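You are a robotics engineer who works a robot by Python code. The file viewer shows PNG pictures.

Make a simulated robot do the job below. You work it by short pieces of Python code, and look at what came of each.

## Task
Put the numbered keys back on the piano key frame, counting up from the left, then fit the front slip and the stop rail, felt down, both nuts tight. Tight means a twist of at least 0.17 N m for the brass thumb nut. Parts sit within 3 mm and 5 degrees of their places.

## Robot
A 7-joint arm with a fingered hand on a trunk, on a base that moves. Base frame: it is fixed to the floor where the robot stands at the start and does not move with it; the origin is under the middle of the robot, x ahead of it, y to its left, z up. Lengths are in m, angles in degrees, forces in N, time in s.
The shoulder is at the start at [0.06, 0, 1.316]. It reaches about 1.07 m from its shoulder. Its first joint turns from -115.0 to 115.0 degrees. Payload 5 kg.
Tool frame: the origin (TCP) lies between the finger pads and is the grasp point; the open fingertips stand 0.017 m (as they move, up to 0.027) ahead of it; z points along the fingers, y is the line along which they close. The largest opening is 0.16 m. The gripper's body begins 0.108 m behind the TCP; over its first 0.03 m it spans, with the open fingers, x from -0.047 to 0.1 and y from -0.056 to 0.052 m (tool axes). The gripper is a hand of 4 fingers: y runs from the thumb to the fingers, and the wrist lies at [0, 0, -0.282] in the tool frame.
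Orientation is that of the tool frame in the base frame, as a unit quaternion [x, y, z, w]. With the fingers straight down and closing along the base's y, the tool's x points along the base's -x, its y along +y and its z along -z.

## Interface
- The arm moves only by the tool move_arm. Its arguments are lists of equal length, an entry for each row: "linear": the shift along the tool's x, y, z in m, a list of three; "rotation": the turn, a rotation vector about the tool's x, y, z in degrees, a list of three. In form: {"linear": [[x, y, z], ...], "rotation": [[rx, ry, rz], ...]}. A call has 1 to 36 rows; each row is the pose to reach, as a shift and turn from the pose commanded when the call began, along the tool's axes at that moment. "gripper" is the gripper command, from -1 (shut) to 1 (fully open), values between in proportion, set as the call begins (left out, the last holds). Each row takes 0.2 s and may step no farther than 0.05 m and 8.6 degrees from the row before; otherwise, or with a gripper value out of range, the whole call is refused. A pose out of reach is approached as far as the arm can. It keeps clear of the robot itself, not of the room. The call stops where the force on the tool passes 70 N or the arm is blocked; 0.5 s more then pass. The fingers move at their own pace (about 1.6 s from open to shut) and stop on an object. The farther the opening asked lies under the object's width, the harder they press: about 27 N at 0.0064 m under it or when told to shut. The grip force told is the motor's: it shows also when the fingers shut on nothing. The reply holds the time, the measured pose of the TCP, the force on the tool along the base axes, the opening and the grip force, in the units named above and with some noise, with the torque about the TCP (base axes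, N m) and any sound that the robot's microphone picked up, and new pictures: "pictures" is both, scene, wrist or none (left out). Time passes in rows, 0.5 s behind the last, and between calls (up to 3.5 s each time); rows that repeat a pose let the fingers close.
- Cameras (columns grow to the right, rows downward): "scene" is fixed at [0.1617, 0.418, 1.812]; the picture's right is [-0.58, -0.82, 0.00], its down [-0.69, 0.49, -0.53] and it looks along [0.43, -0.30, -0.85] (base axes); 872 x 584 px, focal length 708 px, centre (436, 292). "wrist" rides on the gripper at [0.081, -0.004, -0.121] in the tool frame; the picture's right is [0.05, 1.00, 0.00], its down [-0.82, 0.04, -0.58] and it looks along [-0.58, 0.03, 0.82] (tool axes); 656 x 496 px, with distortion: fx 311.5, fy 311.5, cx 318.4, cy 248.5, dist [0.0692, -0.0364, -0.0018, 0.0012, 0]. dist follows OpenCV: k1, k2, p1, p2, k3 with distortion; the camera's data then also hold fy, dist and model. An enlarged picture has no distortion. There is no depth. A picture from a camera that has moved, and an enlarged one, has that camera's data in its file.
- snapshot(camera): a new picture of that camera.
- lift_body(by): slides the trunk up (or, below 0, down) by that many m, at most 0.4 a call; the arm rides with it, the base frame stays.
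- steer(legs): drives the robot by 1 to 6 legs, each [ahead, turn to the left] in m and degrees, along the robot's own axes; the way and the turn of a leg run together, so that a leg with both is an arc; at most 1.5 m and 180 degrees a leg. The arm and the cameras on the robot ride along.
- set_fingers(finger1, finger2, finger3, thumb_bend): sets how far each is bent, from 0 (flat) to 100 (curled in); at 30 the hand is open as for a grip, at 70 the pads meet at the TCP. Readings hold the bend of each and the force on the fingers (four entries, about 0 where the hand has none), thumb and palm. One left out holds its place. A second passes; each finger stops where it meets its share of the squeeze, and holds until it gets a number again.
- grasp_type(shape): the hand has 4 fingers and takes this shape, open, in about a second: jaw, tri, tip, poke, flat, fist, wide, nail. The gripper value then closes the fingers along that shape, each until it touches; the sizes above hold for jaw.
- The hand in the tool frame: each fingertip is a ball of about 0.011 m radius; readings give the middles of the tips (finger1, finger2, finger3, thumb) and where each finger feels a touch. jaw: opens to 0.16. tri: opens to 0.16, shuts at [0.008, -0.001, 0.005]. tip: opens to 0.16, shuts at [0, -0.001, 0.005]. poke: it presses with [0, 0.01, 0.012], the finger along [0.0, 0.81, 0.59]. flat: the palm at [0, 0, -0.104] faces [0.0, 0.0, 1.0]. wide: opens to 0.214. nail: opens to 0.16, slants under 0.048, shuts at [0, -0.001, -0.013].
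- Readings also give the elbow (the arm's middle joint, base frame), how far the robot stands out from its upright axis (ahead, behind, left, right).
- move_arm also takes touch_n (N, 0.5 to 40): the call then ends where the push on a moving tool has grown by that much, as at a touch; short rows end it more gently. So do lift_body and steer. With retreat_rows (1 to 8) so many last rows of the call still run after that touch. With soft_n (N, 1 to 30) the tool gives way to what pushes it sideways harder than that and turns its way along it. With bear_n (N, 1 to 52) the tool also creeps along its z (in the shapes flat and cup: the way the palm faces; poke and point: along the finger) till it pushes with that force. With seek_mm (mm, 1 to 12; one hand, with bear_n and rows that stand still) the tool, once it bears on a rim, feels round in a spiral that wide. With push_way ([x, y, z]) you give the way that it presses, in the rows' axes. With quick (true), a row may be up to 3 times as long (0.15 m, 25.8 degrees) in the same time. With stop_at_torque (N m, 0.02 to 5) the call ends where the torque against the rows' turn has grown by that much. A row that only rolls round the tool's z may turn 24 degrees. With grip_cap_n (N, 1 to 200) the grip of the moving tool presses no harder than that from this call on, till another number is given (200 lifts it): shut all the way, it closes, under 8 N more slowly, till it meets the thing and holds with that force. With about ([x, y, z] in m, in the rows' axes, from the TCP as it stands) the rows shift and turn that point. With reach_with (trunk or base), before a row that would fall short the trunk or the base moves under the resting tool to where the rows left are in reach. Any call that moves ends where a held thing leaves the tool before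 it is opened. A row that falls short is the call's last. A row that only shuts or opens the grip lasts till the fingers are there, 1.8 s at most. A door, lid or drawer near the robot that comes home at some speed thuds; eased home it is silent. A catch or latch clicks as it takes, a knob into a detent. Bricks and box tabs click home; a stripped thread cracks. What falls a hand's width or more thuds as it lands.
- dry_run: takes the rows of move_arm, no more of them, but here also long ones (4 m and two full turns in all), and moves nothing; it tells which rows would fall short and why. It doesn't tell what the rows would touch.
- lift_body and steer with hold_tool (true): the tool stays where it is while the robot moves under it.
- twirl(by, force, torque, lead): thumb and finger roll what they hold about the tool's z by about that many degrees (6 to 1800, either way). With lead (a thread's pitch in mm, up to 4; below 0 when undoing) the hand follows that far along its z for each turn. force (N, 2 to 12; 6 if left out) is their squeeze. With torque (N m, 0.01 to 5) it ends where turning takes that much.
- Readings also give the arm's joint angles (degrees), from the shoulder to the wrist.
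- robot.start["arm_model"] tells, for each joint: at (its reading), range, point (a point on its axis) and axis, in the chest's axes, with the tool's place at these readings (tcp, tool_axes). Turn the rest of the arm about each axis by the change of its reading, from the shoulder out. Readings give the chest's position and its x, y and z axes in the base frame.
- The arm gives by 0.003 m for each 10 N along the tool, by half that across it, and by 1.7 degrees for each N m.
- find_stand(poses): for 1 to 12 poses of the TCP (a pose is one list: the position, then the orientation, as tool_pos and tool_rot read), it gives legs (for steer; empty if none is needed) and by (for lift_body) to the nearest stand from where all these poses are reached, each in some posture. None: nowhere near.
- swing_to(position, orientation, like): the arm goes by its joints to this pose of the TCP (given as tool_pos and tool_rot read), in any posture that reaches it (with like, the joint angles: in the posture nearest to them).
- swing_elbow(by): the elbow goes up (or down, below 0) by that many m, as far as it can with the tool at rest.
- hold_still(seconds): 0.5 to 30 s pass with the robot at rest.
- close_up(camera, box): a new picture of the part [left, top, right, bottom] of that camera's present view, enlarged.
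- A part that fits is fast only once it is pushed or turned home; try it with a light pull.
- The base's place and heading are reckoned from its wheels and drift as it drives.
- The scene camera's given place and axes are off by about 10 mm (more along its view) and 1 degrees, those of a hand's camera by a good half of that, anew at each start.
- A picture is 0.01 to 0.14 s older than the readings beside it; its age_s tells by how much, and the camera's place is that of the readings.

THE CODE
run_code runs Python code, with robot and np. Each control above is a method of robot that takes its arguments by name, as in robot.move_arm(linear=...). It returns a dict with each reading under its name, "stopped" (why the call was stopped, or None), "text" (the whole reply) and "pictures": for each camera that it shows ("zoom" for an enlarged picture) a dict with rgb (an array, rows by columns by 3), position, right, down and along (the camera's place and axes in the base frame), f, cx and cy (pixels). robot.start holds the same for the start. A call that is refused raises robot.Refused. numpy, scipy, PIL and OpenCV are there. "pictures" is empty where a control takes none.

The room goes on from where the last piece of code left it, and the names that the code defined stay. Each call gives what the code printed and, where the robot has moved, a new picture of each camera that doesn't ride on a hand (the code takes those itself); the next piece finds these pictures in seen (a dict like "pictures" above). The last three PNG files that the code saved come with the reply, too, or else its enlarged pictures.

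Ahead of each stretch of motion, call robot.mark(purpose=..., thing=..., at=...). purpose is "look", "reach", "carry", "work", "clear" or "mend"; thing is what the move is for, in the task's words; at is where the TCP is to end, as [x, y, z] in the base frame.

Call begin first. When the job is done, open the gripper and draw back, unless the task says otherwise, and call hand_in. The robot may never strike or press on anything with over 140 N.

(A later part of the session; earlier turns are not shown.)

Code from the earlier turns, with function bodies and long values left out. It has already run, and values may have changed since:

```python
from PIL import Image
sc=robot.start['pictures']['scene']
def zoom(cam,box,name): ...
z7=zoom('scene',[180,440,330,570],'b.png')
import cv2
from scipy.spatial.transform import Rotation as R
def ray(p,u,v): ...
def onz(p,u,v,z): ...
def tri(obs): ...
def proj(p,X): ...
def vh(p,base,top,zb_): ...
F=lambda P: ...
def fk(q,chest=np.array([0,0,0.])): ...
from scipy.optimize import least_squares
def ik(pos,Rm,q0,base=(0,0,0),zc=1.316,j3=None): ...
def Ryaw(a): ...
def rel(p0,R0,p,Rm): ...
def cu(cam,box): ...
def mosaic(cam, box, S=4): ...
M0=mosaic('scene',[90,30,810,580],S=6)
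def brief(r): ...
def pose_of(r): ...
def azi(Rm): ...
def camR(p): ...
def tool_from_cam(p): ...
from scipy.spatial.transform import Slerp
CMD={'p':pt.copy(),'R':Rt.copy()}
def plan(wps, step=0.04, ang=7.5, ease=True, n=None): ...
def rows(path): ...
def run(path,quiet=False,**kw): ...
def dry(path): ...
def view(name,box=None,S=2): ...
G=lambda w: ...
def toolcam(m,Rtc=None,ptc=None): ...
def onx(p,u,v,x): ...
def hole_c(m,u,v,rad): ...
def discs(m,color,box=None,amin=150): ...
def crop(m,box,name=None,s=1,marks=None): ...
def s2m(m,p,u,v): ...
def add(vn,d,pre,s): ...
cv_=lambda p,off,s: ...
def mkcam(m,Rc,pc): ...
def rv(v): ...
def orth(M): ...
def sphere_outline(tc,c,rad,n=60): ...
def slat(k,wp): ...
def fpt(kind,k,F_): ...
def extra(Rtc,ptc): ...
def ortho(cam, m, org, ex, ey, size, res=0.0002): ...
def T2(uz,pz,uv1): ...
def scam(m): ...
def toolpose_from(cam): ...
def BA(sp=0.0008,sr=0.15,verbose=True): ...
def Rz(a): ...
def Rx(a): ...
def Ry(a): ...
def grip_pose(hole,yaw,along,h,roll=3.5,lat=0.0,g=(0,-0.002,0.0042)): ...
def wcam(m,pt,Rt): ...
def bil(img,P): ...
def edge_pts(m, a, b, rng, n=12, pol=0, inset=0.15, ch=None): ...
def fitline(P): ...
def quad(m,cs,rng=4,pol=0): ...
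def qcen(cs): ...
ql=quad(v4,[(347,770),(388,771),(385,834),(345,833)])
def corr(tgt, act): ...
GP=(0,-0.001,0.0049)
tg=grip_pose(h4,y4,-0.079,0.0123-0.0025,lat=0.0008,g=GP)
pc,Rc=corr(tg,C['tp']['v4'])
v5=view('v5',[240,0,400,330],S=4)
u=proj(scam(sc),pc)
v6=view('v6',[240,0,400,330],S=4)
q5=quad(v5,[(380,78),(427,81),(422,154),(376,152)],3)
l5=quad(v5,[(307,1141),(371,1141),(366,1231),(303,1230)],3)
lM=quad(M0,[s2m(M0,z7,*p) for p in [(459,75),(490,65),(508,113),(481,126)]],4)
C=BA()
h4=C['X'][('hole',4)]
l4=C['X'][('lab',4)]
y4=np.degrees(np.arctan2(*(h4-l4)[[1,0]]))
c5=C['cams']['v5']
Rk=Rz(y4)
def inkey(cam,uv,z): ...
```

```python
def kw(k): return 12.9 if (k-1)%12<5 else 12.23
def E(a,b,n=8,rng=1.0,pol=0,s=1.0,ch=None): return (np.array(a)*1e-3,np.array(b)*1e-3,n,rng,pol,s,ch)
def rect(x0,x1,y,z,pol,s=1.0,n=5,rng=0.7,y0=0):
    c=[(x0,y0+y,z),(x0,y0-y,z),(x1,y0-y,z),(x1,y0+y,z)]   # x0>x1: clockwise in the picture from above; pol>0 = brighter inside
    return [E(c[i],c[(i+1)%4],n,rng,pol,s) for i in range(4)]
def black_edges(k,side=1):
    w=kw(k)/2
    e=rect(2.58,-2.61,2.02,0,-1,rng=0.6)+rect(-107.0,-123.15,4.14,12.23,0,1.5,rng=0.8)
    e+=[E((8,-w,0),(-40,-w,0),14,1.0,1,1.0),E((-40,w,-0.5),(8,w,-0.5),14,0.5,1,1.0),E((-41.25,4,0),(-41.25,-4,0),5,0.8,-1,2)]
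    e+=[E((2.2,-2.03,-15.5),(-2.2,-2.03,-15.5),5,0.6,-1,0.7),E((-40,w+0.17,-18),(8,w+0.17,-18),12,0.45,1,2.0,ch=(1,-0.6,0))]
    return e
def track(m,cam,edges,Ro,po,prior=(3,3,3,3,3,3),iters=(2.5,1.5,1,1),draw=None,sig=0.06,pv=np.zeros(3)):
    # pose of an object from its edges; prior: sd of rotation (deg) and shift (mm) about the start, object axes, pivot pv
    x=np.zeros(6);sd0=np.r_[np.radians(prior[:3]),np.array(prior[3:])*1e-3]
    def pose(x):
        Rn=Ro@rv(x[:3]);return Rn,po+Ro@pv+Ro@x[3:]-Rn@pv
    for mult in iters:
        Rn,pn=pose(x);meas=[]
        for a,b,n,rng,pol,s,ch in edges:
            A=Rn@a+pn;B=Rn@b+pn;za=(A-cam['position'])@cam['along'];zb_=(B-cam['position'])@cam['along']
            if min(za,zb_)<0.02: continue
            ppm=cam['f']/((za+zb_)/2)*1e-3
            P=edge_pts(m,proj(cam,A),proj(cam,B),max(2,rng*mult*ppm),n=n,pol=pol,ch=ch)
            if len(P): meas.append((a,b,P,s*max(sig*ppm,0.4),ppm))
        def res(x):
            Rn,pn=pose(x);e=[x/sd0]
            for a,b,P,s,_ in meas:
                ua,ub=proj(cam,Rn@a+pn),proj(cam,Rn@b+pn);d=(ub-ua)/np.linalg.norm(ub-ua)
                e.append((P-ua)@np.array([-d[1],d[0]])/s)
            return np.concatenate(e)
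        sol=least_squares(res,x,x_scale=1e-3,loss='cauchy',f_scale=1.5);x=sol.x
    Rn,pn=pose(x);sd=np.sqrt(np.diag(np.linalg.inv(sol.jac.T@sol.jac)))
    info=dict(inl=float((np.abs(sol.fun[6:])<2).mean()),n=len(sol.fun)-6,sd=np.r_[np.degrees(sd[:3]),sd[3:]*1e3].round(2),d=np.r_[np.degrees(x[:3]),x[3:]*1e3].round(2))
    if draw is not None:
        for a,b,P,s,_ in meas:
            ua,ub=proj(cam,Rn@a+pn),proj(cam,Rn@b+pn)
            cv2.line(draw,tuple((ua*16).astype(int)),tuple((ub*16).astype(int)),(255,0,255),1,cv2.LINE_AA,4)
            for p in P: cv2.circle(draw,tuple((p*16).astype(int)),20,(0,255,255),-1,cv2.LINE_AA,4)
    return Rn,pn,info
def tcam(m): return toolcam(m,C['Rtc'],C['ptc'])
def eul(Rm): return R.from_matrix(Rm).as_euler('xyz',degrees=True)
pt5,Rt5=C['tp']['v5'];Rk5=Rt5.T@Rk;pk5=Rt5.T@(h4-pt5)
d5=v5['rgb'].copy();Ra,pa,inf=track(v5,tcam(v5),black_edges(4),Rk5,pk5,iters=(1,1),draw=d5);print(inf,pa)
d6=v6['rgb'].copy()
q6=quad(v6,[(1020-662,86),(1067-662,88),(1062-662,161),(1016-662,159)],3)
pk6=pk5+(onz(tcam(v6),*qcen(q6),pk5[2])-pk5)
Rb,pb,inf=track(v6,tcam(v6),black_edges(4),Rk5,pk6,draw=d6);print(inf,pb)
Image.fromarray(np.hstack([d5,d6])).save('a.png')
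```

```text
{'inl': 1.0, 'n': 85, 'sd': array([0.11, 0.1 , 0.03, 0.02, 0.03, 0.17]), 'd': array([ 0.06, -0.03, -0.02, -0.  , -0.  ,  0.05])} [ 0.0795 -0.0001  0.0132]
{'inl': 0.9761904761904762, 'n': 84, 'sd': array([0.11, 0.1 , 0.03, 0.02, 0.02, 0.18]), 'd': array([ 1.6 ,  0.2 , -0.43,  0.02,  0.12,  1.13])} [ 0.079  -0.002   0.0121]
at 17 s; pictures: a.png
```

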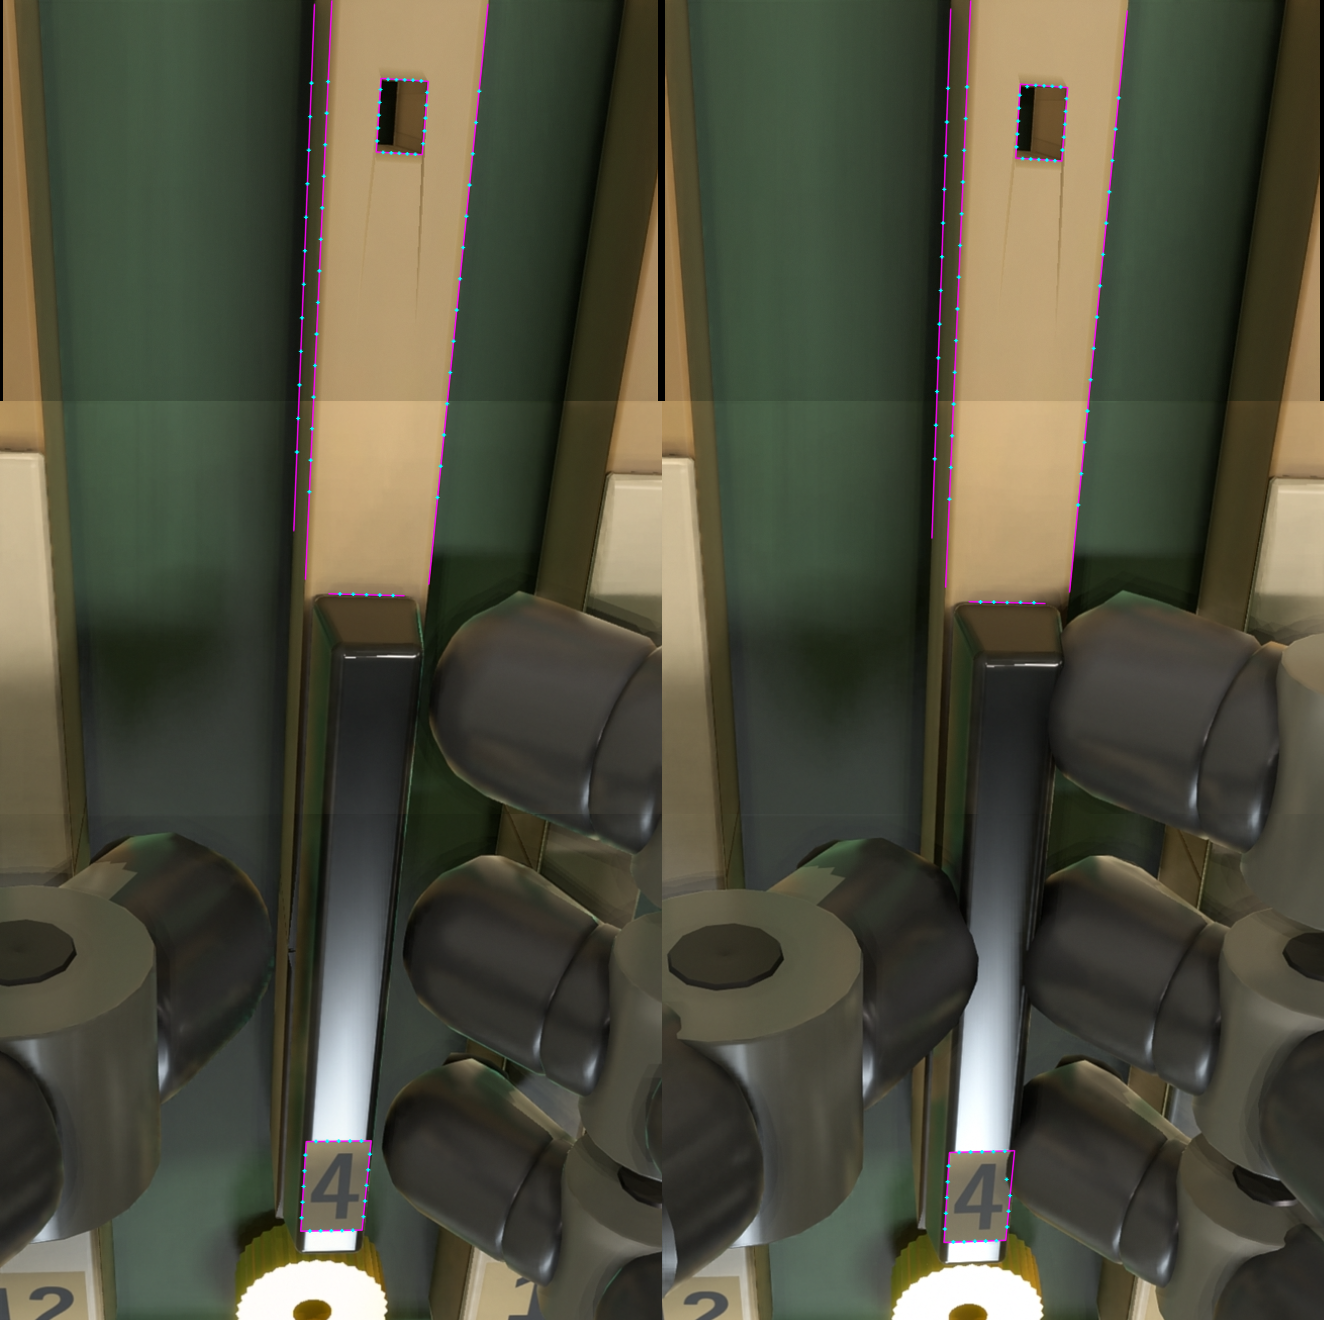

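```python
tc=tcam(v5);e=black_edges(4)[-2];A=proj(tc,Ra@e[0]+pa);B=proj(tc,Ra@e[1]+pa);print(A,B,edge_pts(v5,A,B,6,n=5,pol=-1),edge_pts(v5,A,B,6,n=5,pol=0))
KH=0.018
def frameR(): return Rz(np.degrees(C['F'][3]))
def key_target(k,lift,pitch=0.0):
    # key pose with the bottom of its hole `lift` above the balance felt; pitch>0: front down
    Rk=frameR()@Ry(-pitch);return Rk,fpt('red',k,C['F'])+[0,0,lift]+Rk@np.array([0,0,KH])
def tool_for(Rk,pk,inh):
    Rt=Rk@inh[0].T;return pk-Rt@inh[1],Rt
INH=(Rb,pb)
ph,Rh=tool_for(*key_target(4,0.0253+0.005),INH);print(ph,eul(Rh))
robot.mark(purpose='carry',thing='key 4',at=[float(x) for x in ph-[0,0,0.03]])
p0=CMD['p'].copy()
path=plan([(p0+[0,0,0.03],CMD['R']),(p0+[0.003,-0.07,0.085],CMD['R']),([0.598,0.2,0.962],Rh),(ph+[0,0.03,0.042],Rh),(ph+[0,0,0.012],Rh),(ph,Rh)],step=0.035)
print(np.array([p for p,_ in path]))
```

```text
[403.7394  85.8227] [399.6168 141.539 ] [] []
[0.6094 0.0745 0.9156] [174.8018  -0.0224   2.2131]
[[0.5787 0.4124 0.8784]
 [0.5789 0.4058 0.9059]
 [0.58   0.3774 0.9292]
 [0.5816 0.3441 0.9436]
 [0.584  0.314  0.9504]
 [0.5876 0.2816 0.9559]
 [0.5919 0.248  0.9598]
 [0.5963 0.2143 0.9618]
 [0.6005 0.181  0.9618]
 [0.6056 0.1464 0.9608]
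 [0.6091 0.1143 0.9586]
 [0.6094 0.085  0.9464]
 [0.6094 0.0745 0.9257]
 [0.6094 0.0745 0.9156]]
at 17 s; pictures: none, as the robot has not moved
```

```python
def grid(im,res,org_a,org_b,step=0.01,sb=-1):
    im=im.copy()
    for i in range(0,int(im.shape[1]*res/step)+1):
        x=int(round(i*step/res));cv2.line(im,(x,0),(x,8),(255,255,0),1);cv2.putText(im,'%d'%round((org_a+i*step)*1e3),(x+2,18),0,0.35,(255,255,0),1)
    for i in range(0,int(im.shape[0]*res/step)+1):
        y=int(round(i*step/res));cv2.line(im,(0,y),(im.shape[1],y),(255,255,0),1) if False else cv2.line(im,(0,y),(12,y),(255,255,0),1);cv2.putText(im,'%d'%round((org_b+sb*i*step)*1e3),(14,y+4),0,0.35,(255,255,0),1)
    return im
cM=C['cams']['M0'];h=C['X'][('hole',15)];Rf=frameR();O=C['F'][:3]
a=grid(ortho(cM,M0,h+[-0.0064,0.06,0.02],[0,-1,0],[0,0,-1],(0.15,0.05),0.0001),0.0001,-0.06,0.02)
# vertical plane through the white front pins, the black front pins and the white balance pins
ims=[a]
for xo,z0 in ((-C['F'][6],0.02),(-C['F'][7],0.02),(0,0.04)):
    ims.append(grid(ortho(cM,M0,O+Rf@[xo,0.06,z0],-Rf[:,1],[0,0,-1],(0.15,0.045),0.0001),0.0001,-0.06,z0))
Image.fromarray(np.vstack(ims)).save('a.png')
```

```text
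at 17 s; pictures: a.png
```

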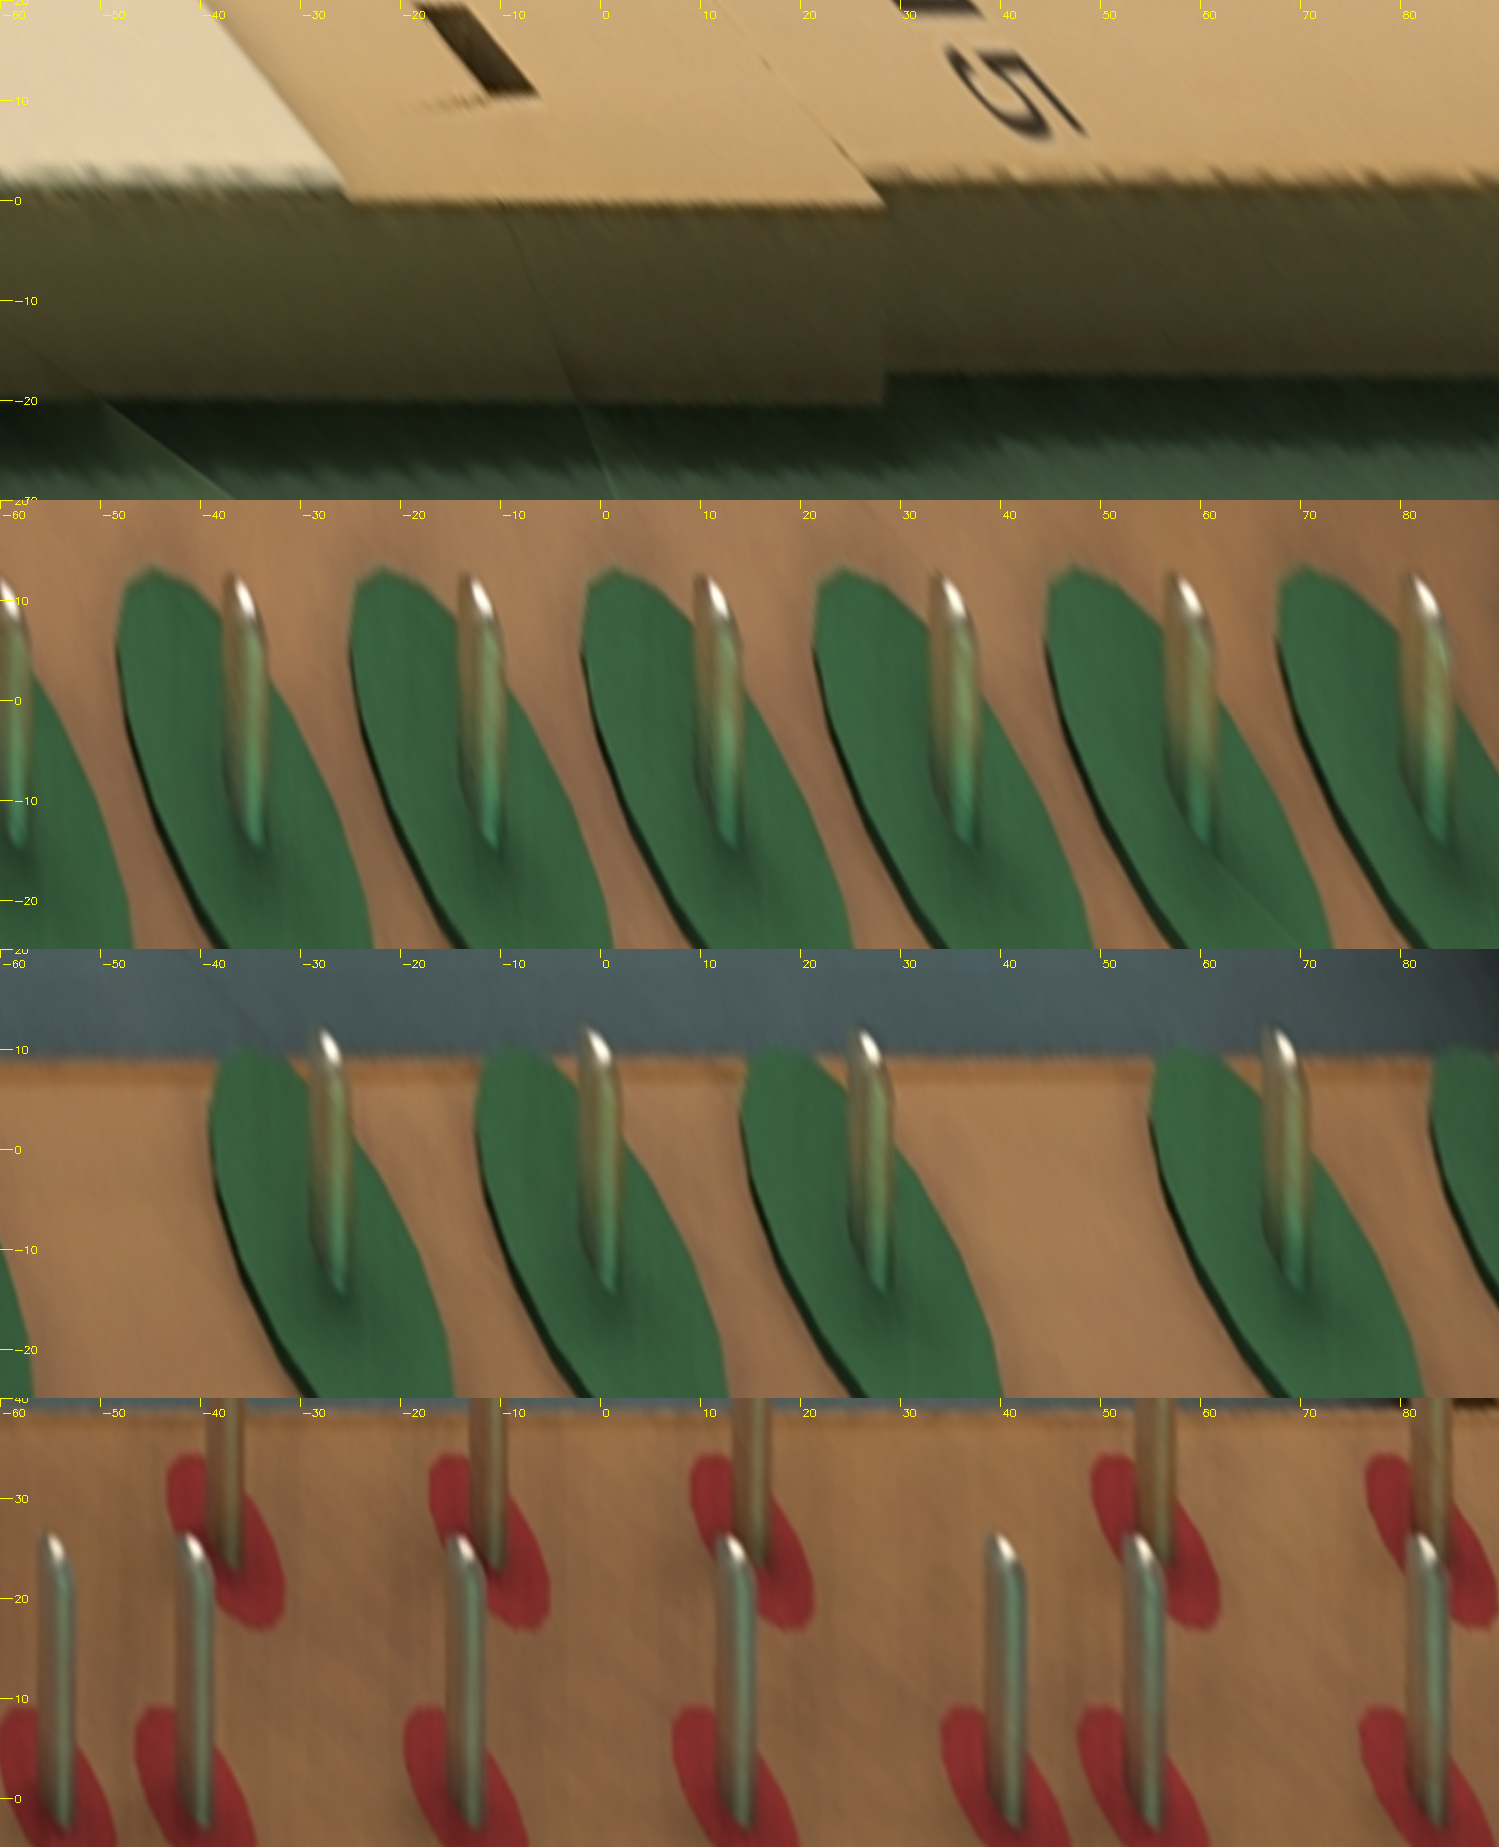

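```python
KH=0.020
def black_edges(k):
    w=kw(k)/2
    e=rect(2.58,-2.61,2.02,0,-1,rng=0.6)+rect(-107.0,-123.15,4.14,12.23,0,1.5,rng=0.8)
    e+=[E((8,-w,0),(-40,-w,0),14,1.0,1,1.0),E((-40,w,-0.5),(8,w,-0.5),14,0.5,1,1.0),E((-41.25,4,0),(-41.25,-4,0),5,0.8,-1,2)]
    e+=[E((2.2,-2.0,-20),(-2.2,-2.0,-20),5,0.5,0,0.8),E((-40,w,-20),(8,w,-20),12,0.45,1,2.0,ch=(1,-0.6,0))]
    return e
print(track(v5,tcam(v5),black_edges(4),Rk5,pk5,iters=(1,1))[2])
Rb,pb,inf=track(v6,tcam(v6),black_edges(4),Rb,pb,iters=(1,1));print(inf,pb)
INH=(Rb,pb)
ph,Rh=tool_for(*key_target(4,0.025+0.005),INH);ph=ph-[0,0.001,0]
path=plan([(p0+[0,0,0.03],CMD['R']),(p0+[0.003,-0.07,0.085],CMD['R']),([0.598,0.2,0.962],Rh),(ph+[0,0.03,0.042],Rh),(ph+[0,0,0.012],Rh),(ph,Rh)],step=0.035)
r=run(path)
v7=view('v7',[130,0,530,400],S=4);Image.fromarray(v7['rgb']).save('a.png')
u=proj(scam(sc),[0.62,0.075,0.89]);zs=zoom('scene',[int(u[0]-75),int(u[1]-60),int(u[0]+75),int(u[1]+45)],'b.png')
```

```text
{'inl': 1.0, 'n': 90, 'sd': array([0.06, 0.1 , 0.02, 0.02, 0.03, 0.17]), 'd': array([ 0.21, -0.02, -0.03, -0.  , -0.01,  0.04])}
{'inl': 0.9775280898876404, 'n': 89, 'sd': array([0.06, 0.1 , 0.02, 0.02, 0.03, 0.17]), 'd': array([ 0.03, -0.  , -0.  ,  0.  , -0.  ,  0.  ])} [ 0.079  -0.002   0.0121]
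cmd [0.6094 0.0735 0.9172] 2.22 rows 14
t 20.0 stop None pos [0.6081, 0.075, 0.9177] rot [0.999, 0.019, -0.001, 0.048] F [0.2, -0.1, -1.3] T [-0.04, 0.07, 0.01] w 0.0068 gf 26.9
  J [-24.2, 27.3, 21.0, 123.9, -36.3, 40.7, 119.9] chest [0.1445, -0.0268, 1.1854] ff [7.6, 8.0, 7.9, 0.0, 23.0, 0.0] tips [[0.0301, 0.0118, 0.0056], [-0.0003, 0.0129, 0.0065], [-0.03, 0.0114, 0.0061], [-0.0006, -0.0157, 0.0035]] {'touch': [[0.0299, 0.0038, 0.0056], [0.0, 0.004, 0.0058], [-0.0298, 0.0027, 0.0068], [0.0003, -0.0059, 0.0051]], "joints allow a turn about the tool's z of": [170.0, -310.0]}
v7 cam-derived tool [0.6072 0.0753 0.9175] diff mm [-2.2049  1.861   0.2676] rot diff [-0.1909  0.2656 -0.135 ] (1625, 1620, 3) 1283.9
at 20 s; pictures: scene, a.png, b.png
```

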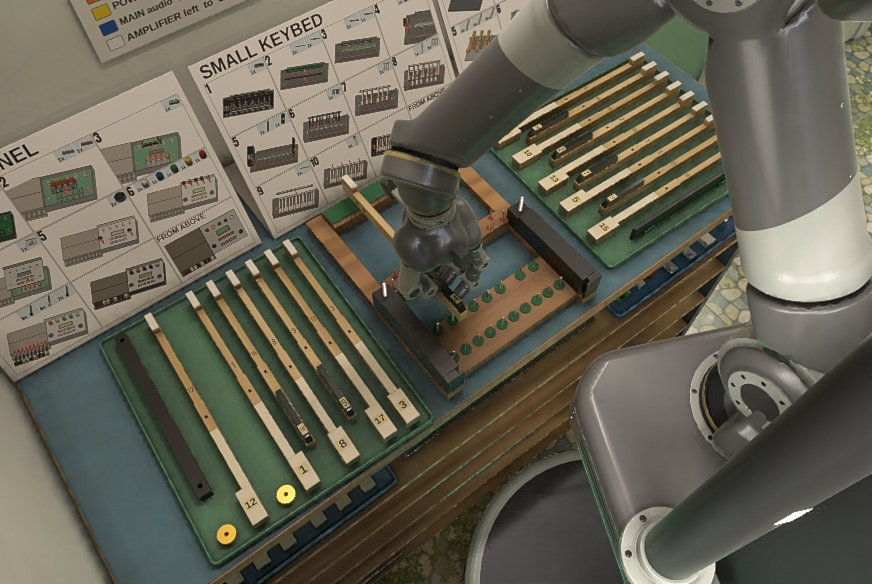

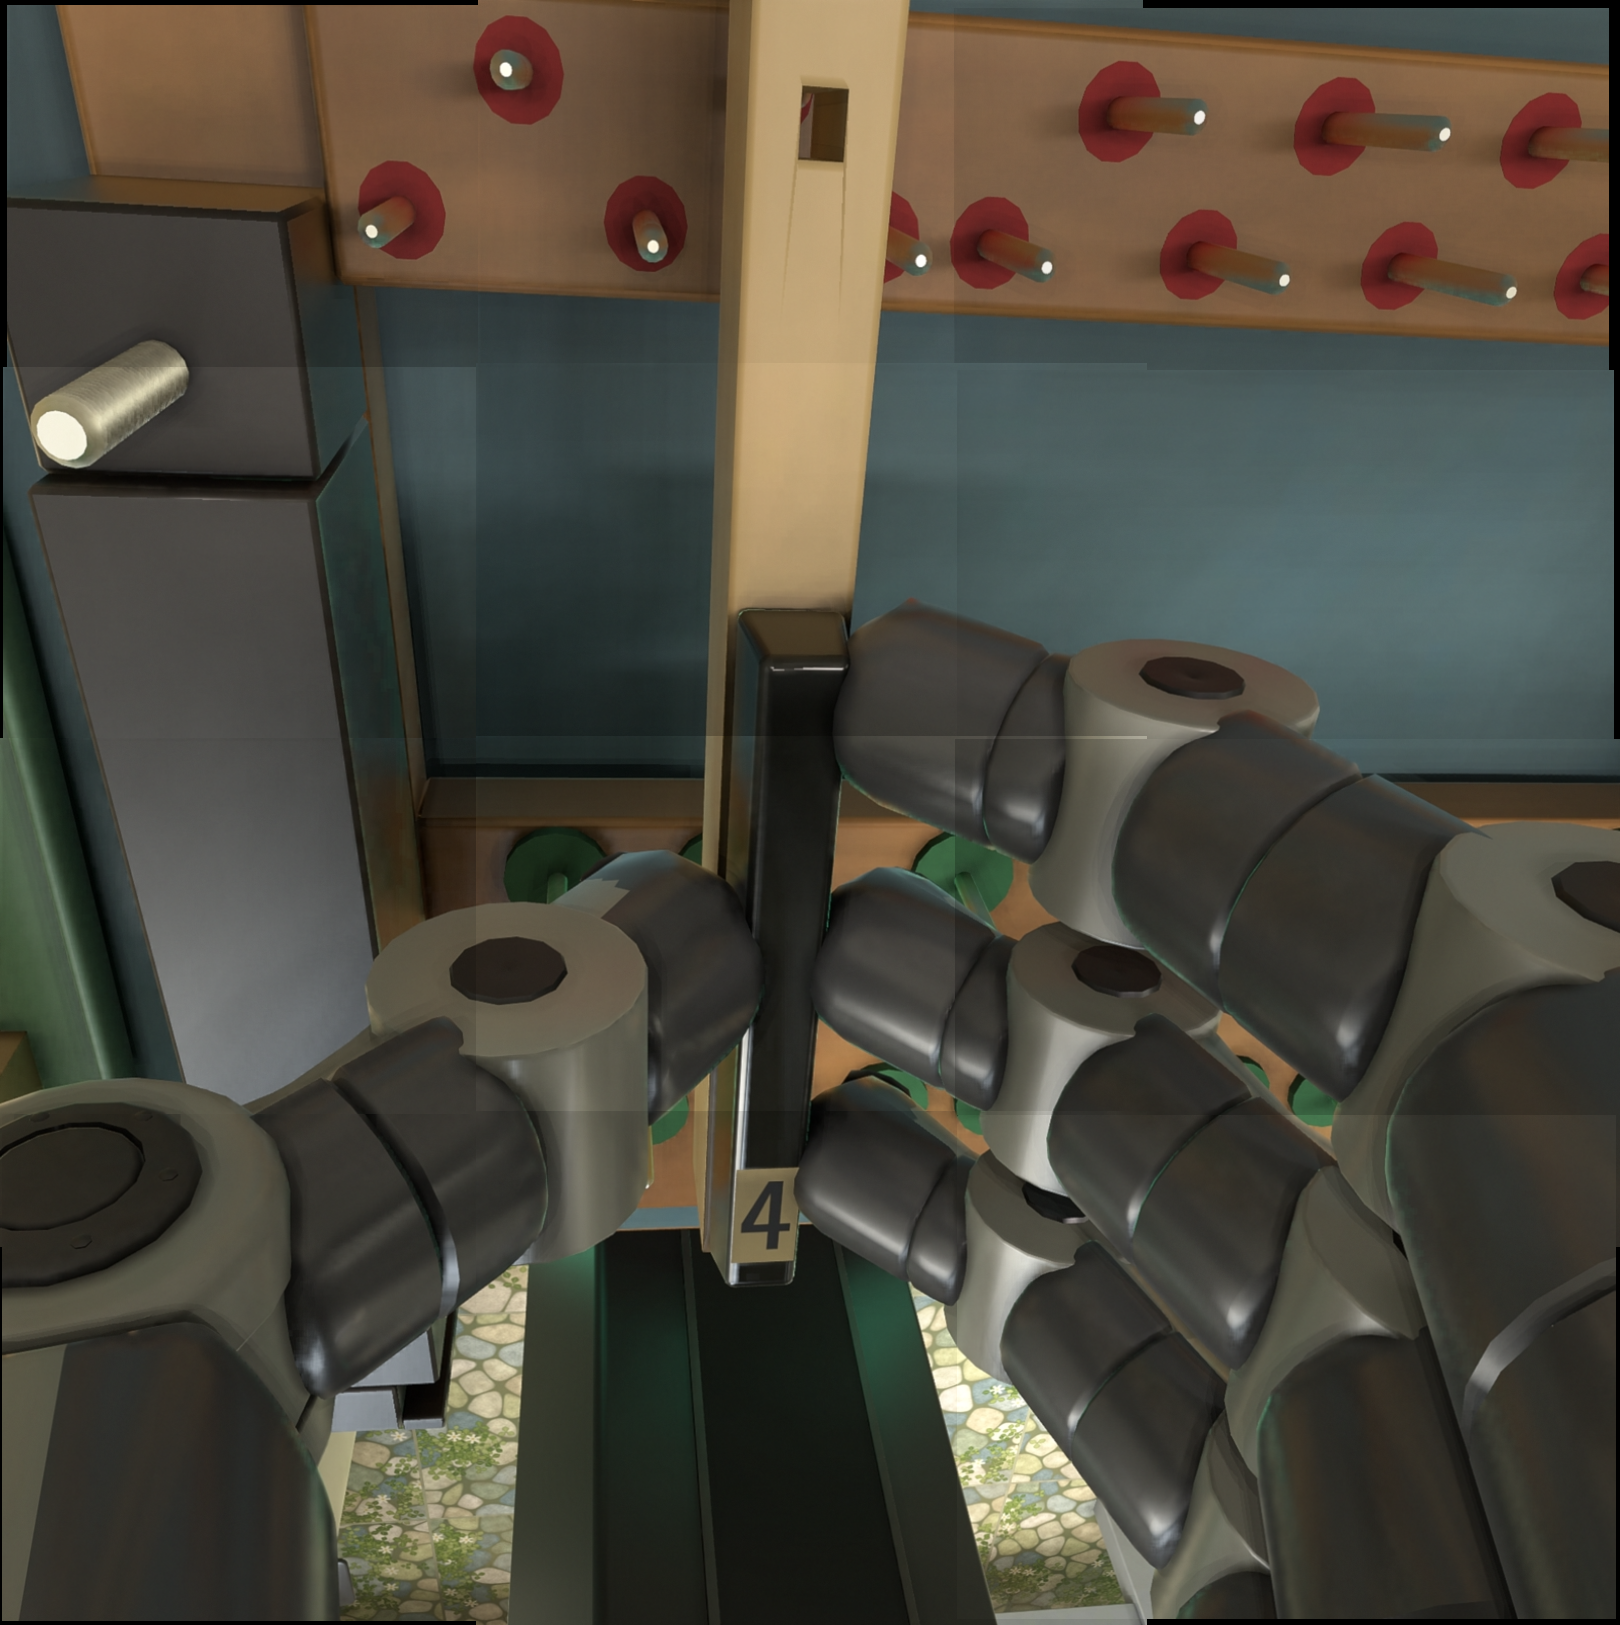

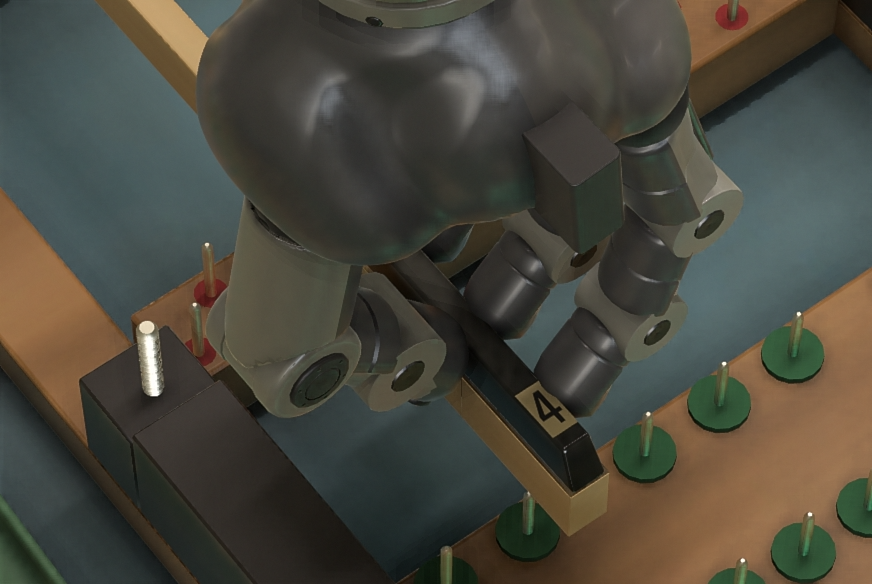

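```python
TIPZ=0.025
def tip_pt(k): return fpt('red',k,C['F'])+[0,0,TIPZ]
def bright(m,uv,rad,rmax):
    u0,v0=int(round(uv[0])),int(round(uv[1]));rad=int(rad+rmax)
    if u0-rad<0 or v0-rad<0 or u0+rad>=m['rgb'].shape[1] or v0+rad>=m['rgb'].shape[0]: return None
    g=m['rgb'][v0-rad:v0+rad+1,u0-rad:u0+rad+1,2].astype(float)
    if g.max()<190: return None
    n,lab,st,ce=cv2.connectedComponentsWithStats((g>g.max()-45).astype(np.uint8));best=None
    for i in range(1,n):
        x,y,w_,h_,a=st[i]
        if a<4 or max(w_,h_)>2*rmax or x==0 or y==0 or x+w_==g.shape[1] or y+h_==g.shape[0]: continue
        d=np.hypot(*(ce[i]-rad))
        if best is None or d<best[0]: best=(d,ce[i]+[u0-rad,v0-rad])
    return None if best is None else best[1]
def felt_pts(m,cam,X,rng_mm,r0=0.00465):
    if 'redm' not in m:
        f=cv2.GaussianBlur(m['rgb'].astype(np.float32),(0,0),0.8);m['redm']=np.log((f[...,0]+6)/(f[...,1]+6))
    out=[];s=np.arange(-rng_mm-0.4,rng_mm+0.41,0.04)*1e-3
    for a in np.linspace(0,2*np.pi,24,endpoint=False):
        d=np.array([np.cos(a),np.sin(a),0]);P=X+(r0+s)[:,None]*d-cam['position'];z=P@cam['along']
        if z.min()<0.02: continue
        U=np.c_[cam['cx']+cam['f']*(P@cam['right'])/z,cam['cy']+cam['f']*(P@cam['down'])/z]
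        if U.min()<8 or U[:,0].max()>m['rgb'].shape[1]-9 or U[:,1].max()>m['rgb'].shape[0]-9: continue
        pr=bil(m['redm'],U[None])[0];ins=pr>0.72
        idx=[i for i in range(8,len(s)-9) if ins[i-8:i+1].all() and not ins[i+1:i+9].any()]
        if len(idx)==1 and 0.33<pr[idx[0]+8]<0.6:
            i=idx[0];t=(pr[i]-0.72)/(pr[i]-pr[i+1]);out.append(U[i]+t*(U[i+1]-U[i]))
    return out
def locate(m,start=None,draw=None,sp=0.002,sr=0.3,extra_edges=None,verbose=True):
    pt0,Rt0=m['cmd'] if start is None else start;x=np.zeros(6)
    pose=lambda x:(pt0+x[3:],rv(x[:3])@Rt0)
    for rng in (3.0,1.2,0.5):
        cam=wcam(m,*pose(x));tips=[];fel=[]
        for k in range(1,18):
            X=tip_pt(k);z=(X-cam['position'])@cam['along'];ppm=cam['f']/z*1e-3
            q=bright(m,proj(cam,X),rng*ppm,1.3*ppm)
            if q is not None: tips.append((X,q,ppm))
            X=fpt('red',k,C['F']);P=felt_pts(m,cam,X,rng)
            if len(P)>=4: fel.append((X,np.array(P)))
        def res(x):
            cam=wcam(m,*pose(x));e=[x[:3]/np.radians(sr),x[3:]/sp]
            for X,q,ppm in tips: e.append((proj(cam,X)-q)/max(0.06*ppm,0.5))
            Rc=camR(cam)
            for X,P in fel:
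                D=np.c_[(P[:,0]-cam['cx'])/cam['f'],(P[:,1]-cam['cy'])/cam['f'],np.ones(len(P))]@Rc.T
                Q=cam['position']+D*((X[2]-cam['position'][2])/D[:,2])[:,None]
                e.append((np.linalg.norm((Q-X)[:,:2],axis=1)-0.00465)/0.00018)
            return np.concatenate(e)
        sol=least_squares(res,x,x_scale=1e-3,loss='soft_l1' if rng>2 else 'cauchy',f_scale=1.5);x=sol.x
    sd=np.sqrt(np.diag(np.linalg.inv(sol.jac.T@sol.jac)))
    if verbose: print('locate: tips',len(tips),'felts',len(fel),'tip rms',np.sqrt(np.mean(sol.fun[6:6+2*len(tips)]**2)).round(2) if tips else None,'felt mean,rms',np.mean(sol.fun[6+2*len(tips):]).round(2),np.std(sol.fun[6+2*len(tips):]).round(2),'d',np.degrees(x[:3]).round(2),(x[3:]*1e3).round(2),'sd',np.degrees(sd[:3]).round(2),(sd[3:]*1e3).round(2))
    if draw is not None:
        for X,q,_ in tips: cv2.circle(draw,tuple((q*16).astype(int)),30,(0,0,255),-1,cv2.LINE_AA,4)
        for X,P in fel:
            for p in P: cv2.circle(draw,tuple((p*16).astype(int)),20,(0,255,0),-1,cv2.LINE_AA,4)
    m['tips_found']=tips;m['fel']=fel
    return pose(x)
def front_local(k):
    d=frameR().T@(fpt('grn',k,C['F'])-fpt('red',k,C['F']));return np.array([d[0],d[1],-KH])
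def report(k,act,inh):
    Rk=act[1]@inh[0];pk=act[0]+act[1]@inh[1];Rf=frameR()
    b=Rf.T@(pk+Rk@[0,0,-KH]-fpt('red',k,C['F']));f=Rf.T@(pk+Rk@front_local(k)-fpt('grn',k,C['F']));f[2]+=C['F'][10]
    print('key',k,'hole bottom vs pin',(b*1e3).round(2),'front vs pin',(f*1e3).round(2),'roll,pitch,yaw',eul(Rf.T@Rk).round(2))
d7=v7['rgb'].copy()
act=locate(v7,draw=d7)
Rb,pb,inf=track(v7,tcam(v7),black_edges(4),Rb,pb,iters=(1.5,1,1),draw=d7);print(inf,pb);INH=(Rb,pb)
report(4,act,INH)
cam=wcam(v7,*act)
print([(proj(cam,X)-q).round(1) for X,q,_ in v7['tips_found']])
print('stud L',proj(cam,C['X'][('stud','L')]),bright(v7,(62,435),10,40))
Image.fromarray(d7[:1320]).save('a.png')
```

```text
locate: tips 9 felts 3 tip rms 0.35 felt mean,rms 0.77 0.36 d [-0.33 -0.07 -0.13] [-2.4   1.73 -0.38] sd [0.08 0.18 0.02] [0.12 0.06 0.27]
{'inl': 0.9444444444444444, 'n': 90, 'sd': array([0.07, 0.1 , 0.03, 0.02, 0.03, 0.18]), 'd': array([ 0.82,  1.17, -0.05, -0.05,  0.12, -1.86])} [ 0.079  -0.0023  0.014 ]
key 4 hole bottom vs pin [-2.8   0.82 27.83] front vs pin [-2.78  1.17 29.97] roll,pitch,yaw [ 0.49  1.11 -0.18]
[array([-0.4, -0.1]), array([-0.1,  0.1]), array([ 0.2, -0.1]), array([ 0.3, -0.1]), array([0.3, 0.1]), array([-0.2,  0.1]), array([ 0.1, -0.1]), array([-0.4,  0.2]), array([-0.3, -0.1])]
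stud L [ 63.6068 433.9725] [ 61.25   434.9757]
at 20 s; pictures: a.png
```

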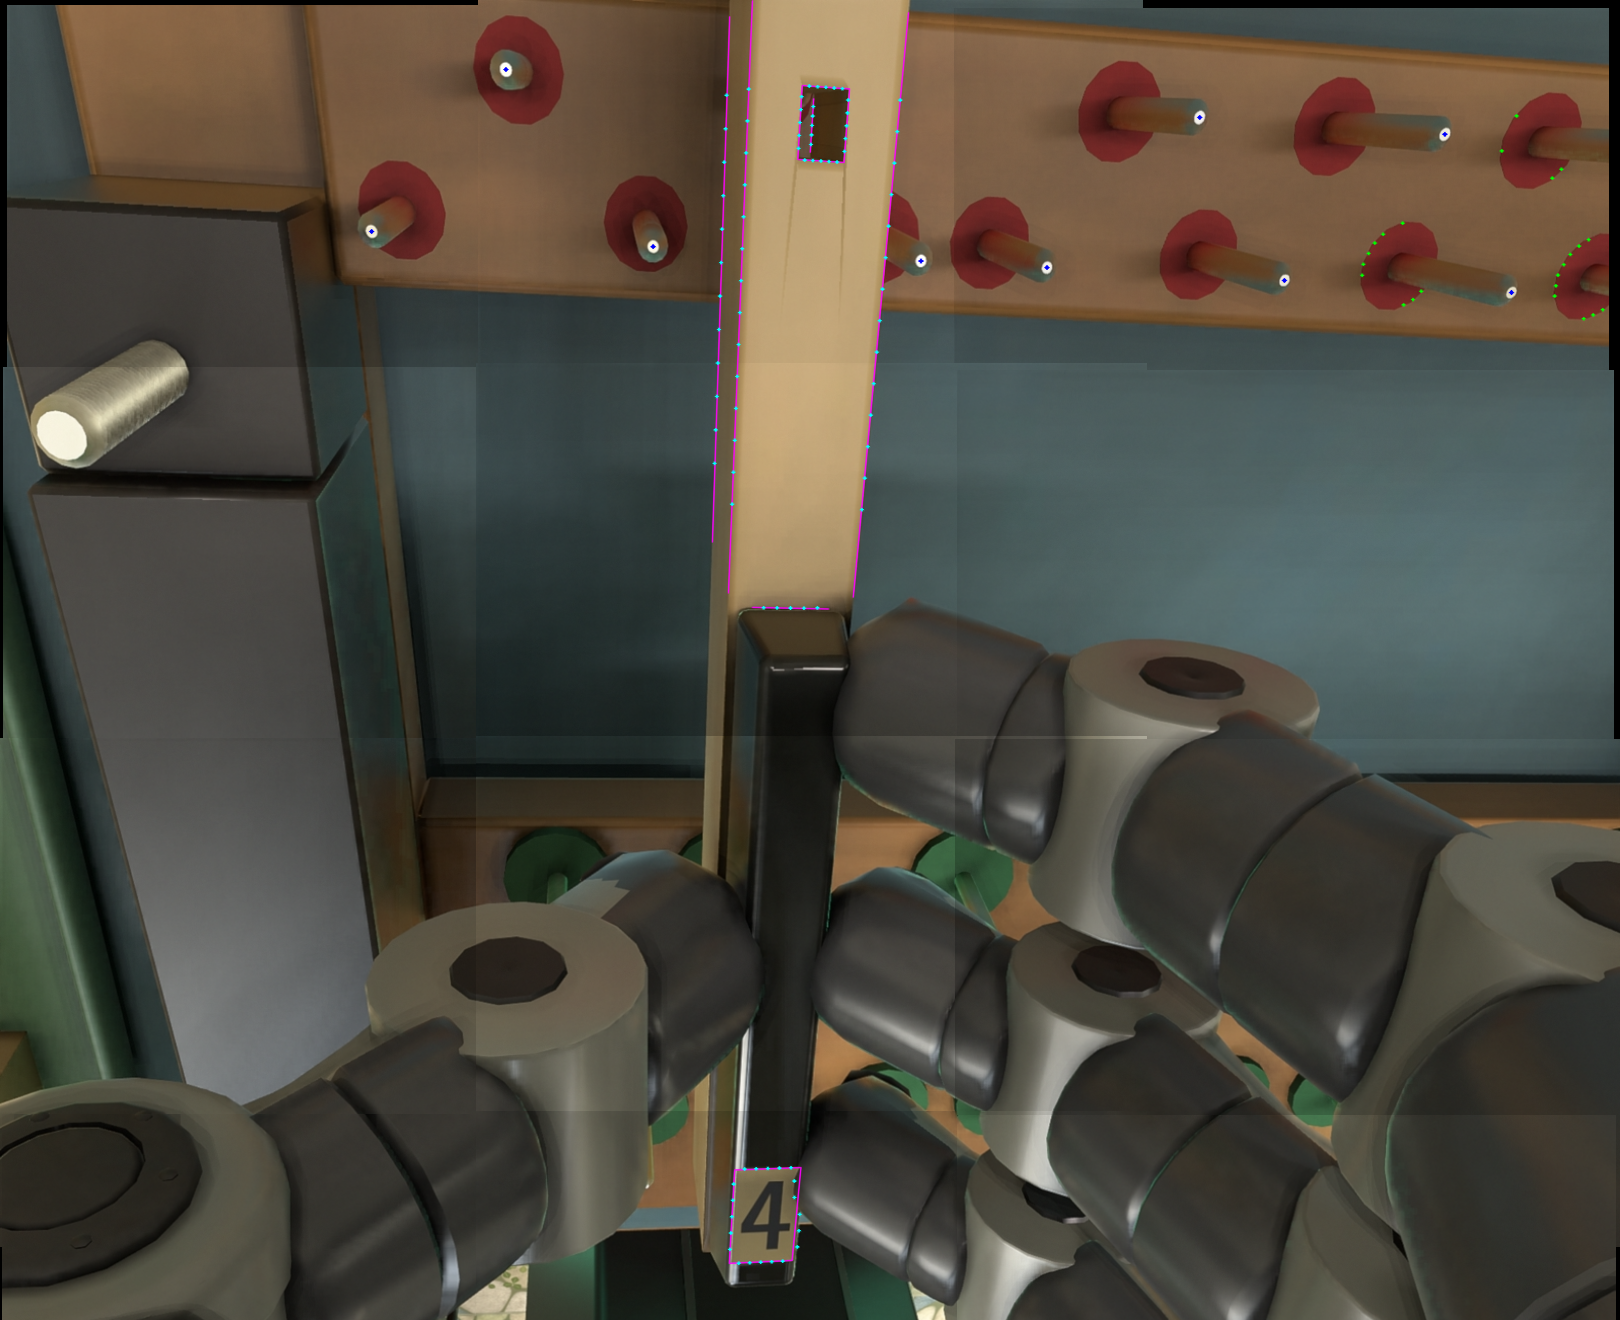

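```python
def felt_pts(m,cam,X,rng_mm,r0=0.00478):
    if 'redm' not in m:
        f=cv2.GaussianBlur(m['rgb'].astype(np.float32),(0,0),0.8);m['redm']=np.log((f[...,0]+6)/(f[...,1]+6))
    out=[];s=np.arange(-rng_mm-0.4,rng_mm+0.41,0.04)*1e-3
    for a in np.linspace(0,2*np.pi,24,endpoint=False)+0.13:
        d=np.array([np.cos(a),np.sin(a),0]);P=X+(r0+s)[:,None]*d-cam['position'];z=P@cam['along']
        if z.min()<0.02: continue
        U=np.c_[cam['cx']+cam['f']*(P@cam['right'])/z,cam['cy']+cam['f']*(P@cam['down'])/z]
        if U.min()<8 or U[:,0].max()>m['rgb'].shape[1]-9 or U[:,1].max()>m['rgb'].shape[0]-9: continue
        pr=bil(m['redm'],U[None])[0];ins=pr>0.85
        idx=[i for i in range(8,len(s)-9) if ins[i-8:i+1].all() and not ins[i+1:i+9].any()]
        if len(idx)==1 and 0.42<pr[idx[0]+8]<0.75:
            i=idx[0];t=(pr[i]-0.85)/(pr[i]-pr[i+1]);out.append(U[i]+t*(U[i+1]-U[i]))
    return out
act=locate(v7);report(4,act,INH)
pc,Rc=corr(tool_for(*key_target(4,0.0268),INH),act)
r=run([((pc+CMD['p'])/2,Slerp([0,1],R.from_matrix([CMD['R'],Rc]))(0.5).as_matrix()),(pc,Rc)],touch_n=3)
def check_black(k,name,box=[200,0,520,330],S=4):
    global INH,ACT
    m=view(name,box,S=S);d=m['rgb'].copy()
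    ACT=locate(m,start=(CMD['p']+ERR[0],ERR[1]@CMD['R']),draw=d)
    Rb,pb,inf=track(m,tcam(m),black_edges(k),*INH,iters=(1.5,1,1),draw=d);print(inf,pb);INH=(Rb,pb)
    ERR[:]=[ACT[0]-CMD['p'],ACT[1]@CMD['R'].T];print('err',ERR[0]*1e3,eul(ERR[1]))
    report(k,ACT,INH);return m,d
ERR=[act[0]-v7['cmd'][0],act[1]@v7['cmd'][1].T]
v8,d=check_black(4,'v8');Image.fromarray(d).save('a.png')
```

```text
locate: tips 9 felts 3 tip rms 0.24 felt mean,rms 0.26 0.2 d [-0.26  0.02 -0.14] [-2.34  1.69 -0.22] sd [0.07 0.15 0.02] [0.1  0.05 0.23]
key 4 hole bottom vs pin [-2.79  0.81 27.88] front vs pin [-2.77  1.18 30.18] roll,pitch,yaw [ 0.56  1.2  -0.19]
cmd [0.6115 0.0728 0.9145] 2.41 rows 2
t 20.9 stop None pos [0.6112, 0.074, 0.9145] rot [0.998, 0.02, 0.009, 0.051] F [0.0, 0.8, -1.1] T [-0.02, 0.08, 0.03] w 0.0068 gf 27.7
  J [-25.4, 27.4, 19.9, 124.3, -37.6, 39.1, 121.9] chest [0.1445, -0.0268, 1.1854] ff [7.6, 8.0, 7.8, 0.1, 23.1, 0.1] tips [[0.0301, 0.0118, 0.0056], [-0.0003, 0.0129, 0.0065], [-0.03, 0.0114, 0.0061], [-0.0006, -0.0157, 0.0035]] {'touch': [[0.0299, 0.004, 0.0065], [-0.0002, 0.0032, 0.0057], [-0.0293, 0.0032, 0.0061], [-0.0003, -0.006, 0.0051]], "joints allow a turn about the tool's z of": [170.0, -310.0]}
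v8 cam-derived tool [0.6121 0.0765 0.9131] diff mm [ 0.5735  3.7607 -1.4502] rot diff [-0.0663  0.2907 -0.0098] (1337, 1298, 3) 1282.6
locate: tips 9 felts 5 tip rms 0.22 felt mean,rms 0.23 0.22 d [0.13 0.08 0.1 ] [ 1.48 -0.16 -0.7 ] sd [0.06 0.13 0.02] [0.08 0.05 0.19]
{'inl': 0.9333333333333333, 'n': 90, 'sd': array([0.07, 0.1 , 0.03, 0.02, 0.03, 0.18]), 'd': array([ 0.01, -0.01,  0.01, -0.  ,  0.01,  0.05])} [ 0.079  -0.0023  0.0139]
err [-0.8612  1.527  -0.9271] [-0.1365  0.1009 -0.0344]
key 4 hole bottom vs pin [ 1.43  0.03 26.04] front vs pin [ 1.43 -0.19 26.18] roll,pitch,yaw [0.14 0.07 0.11]
at 21 s; pictures: scene, a.png
```

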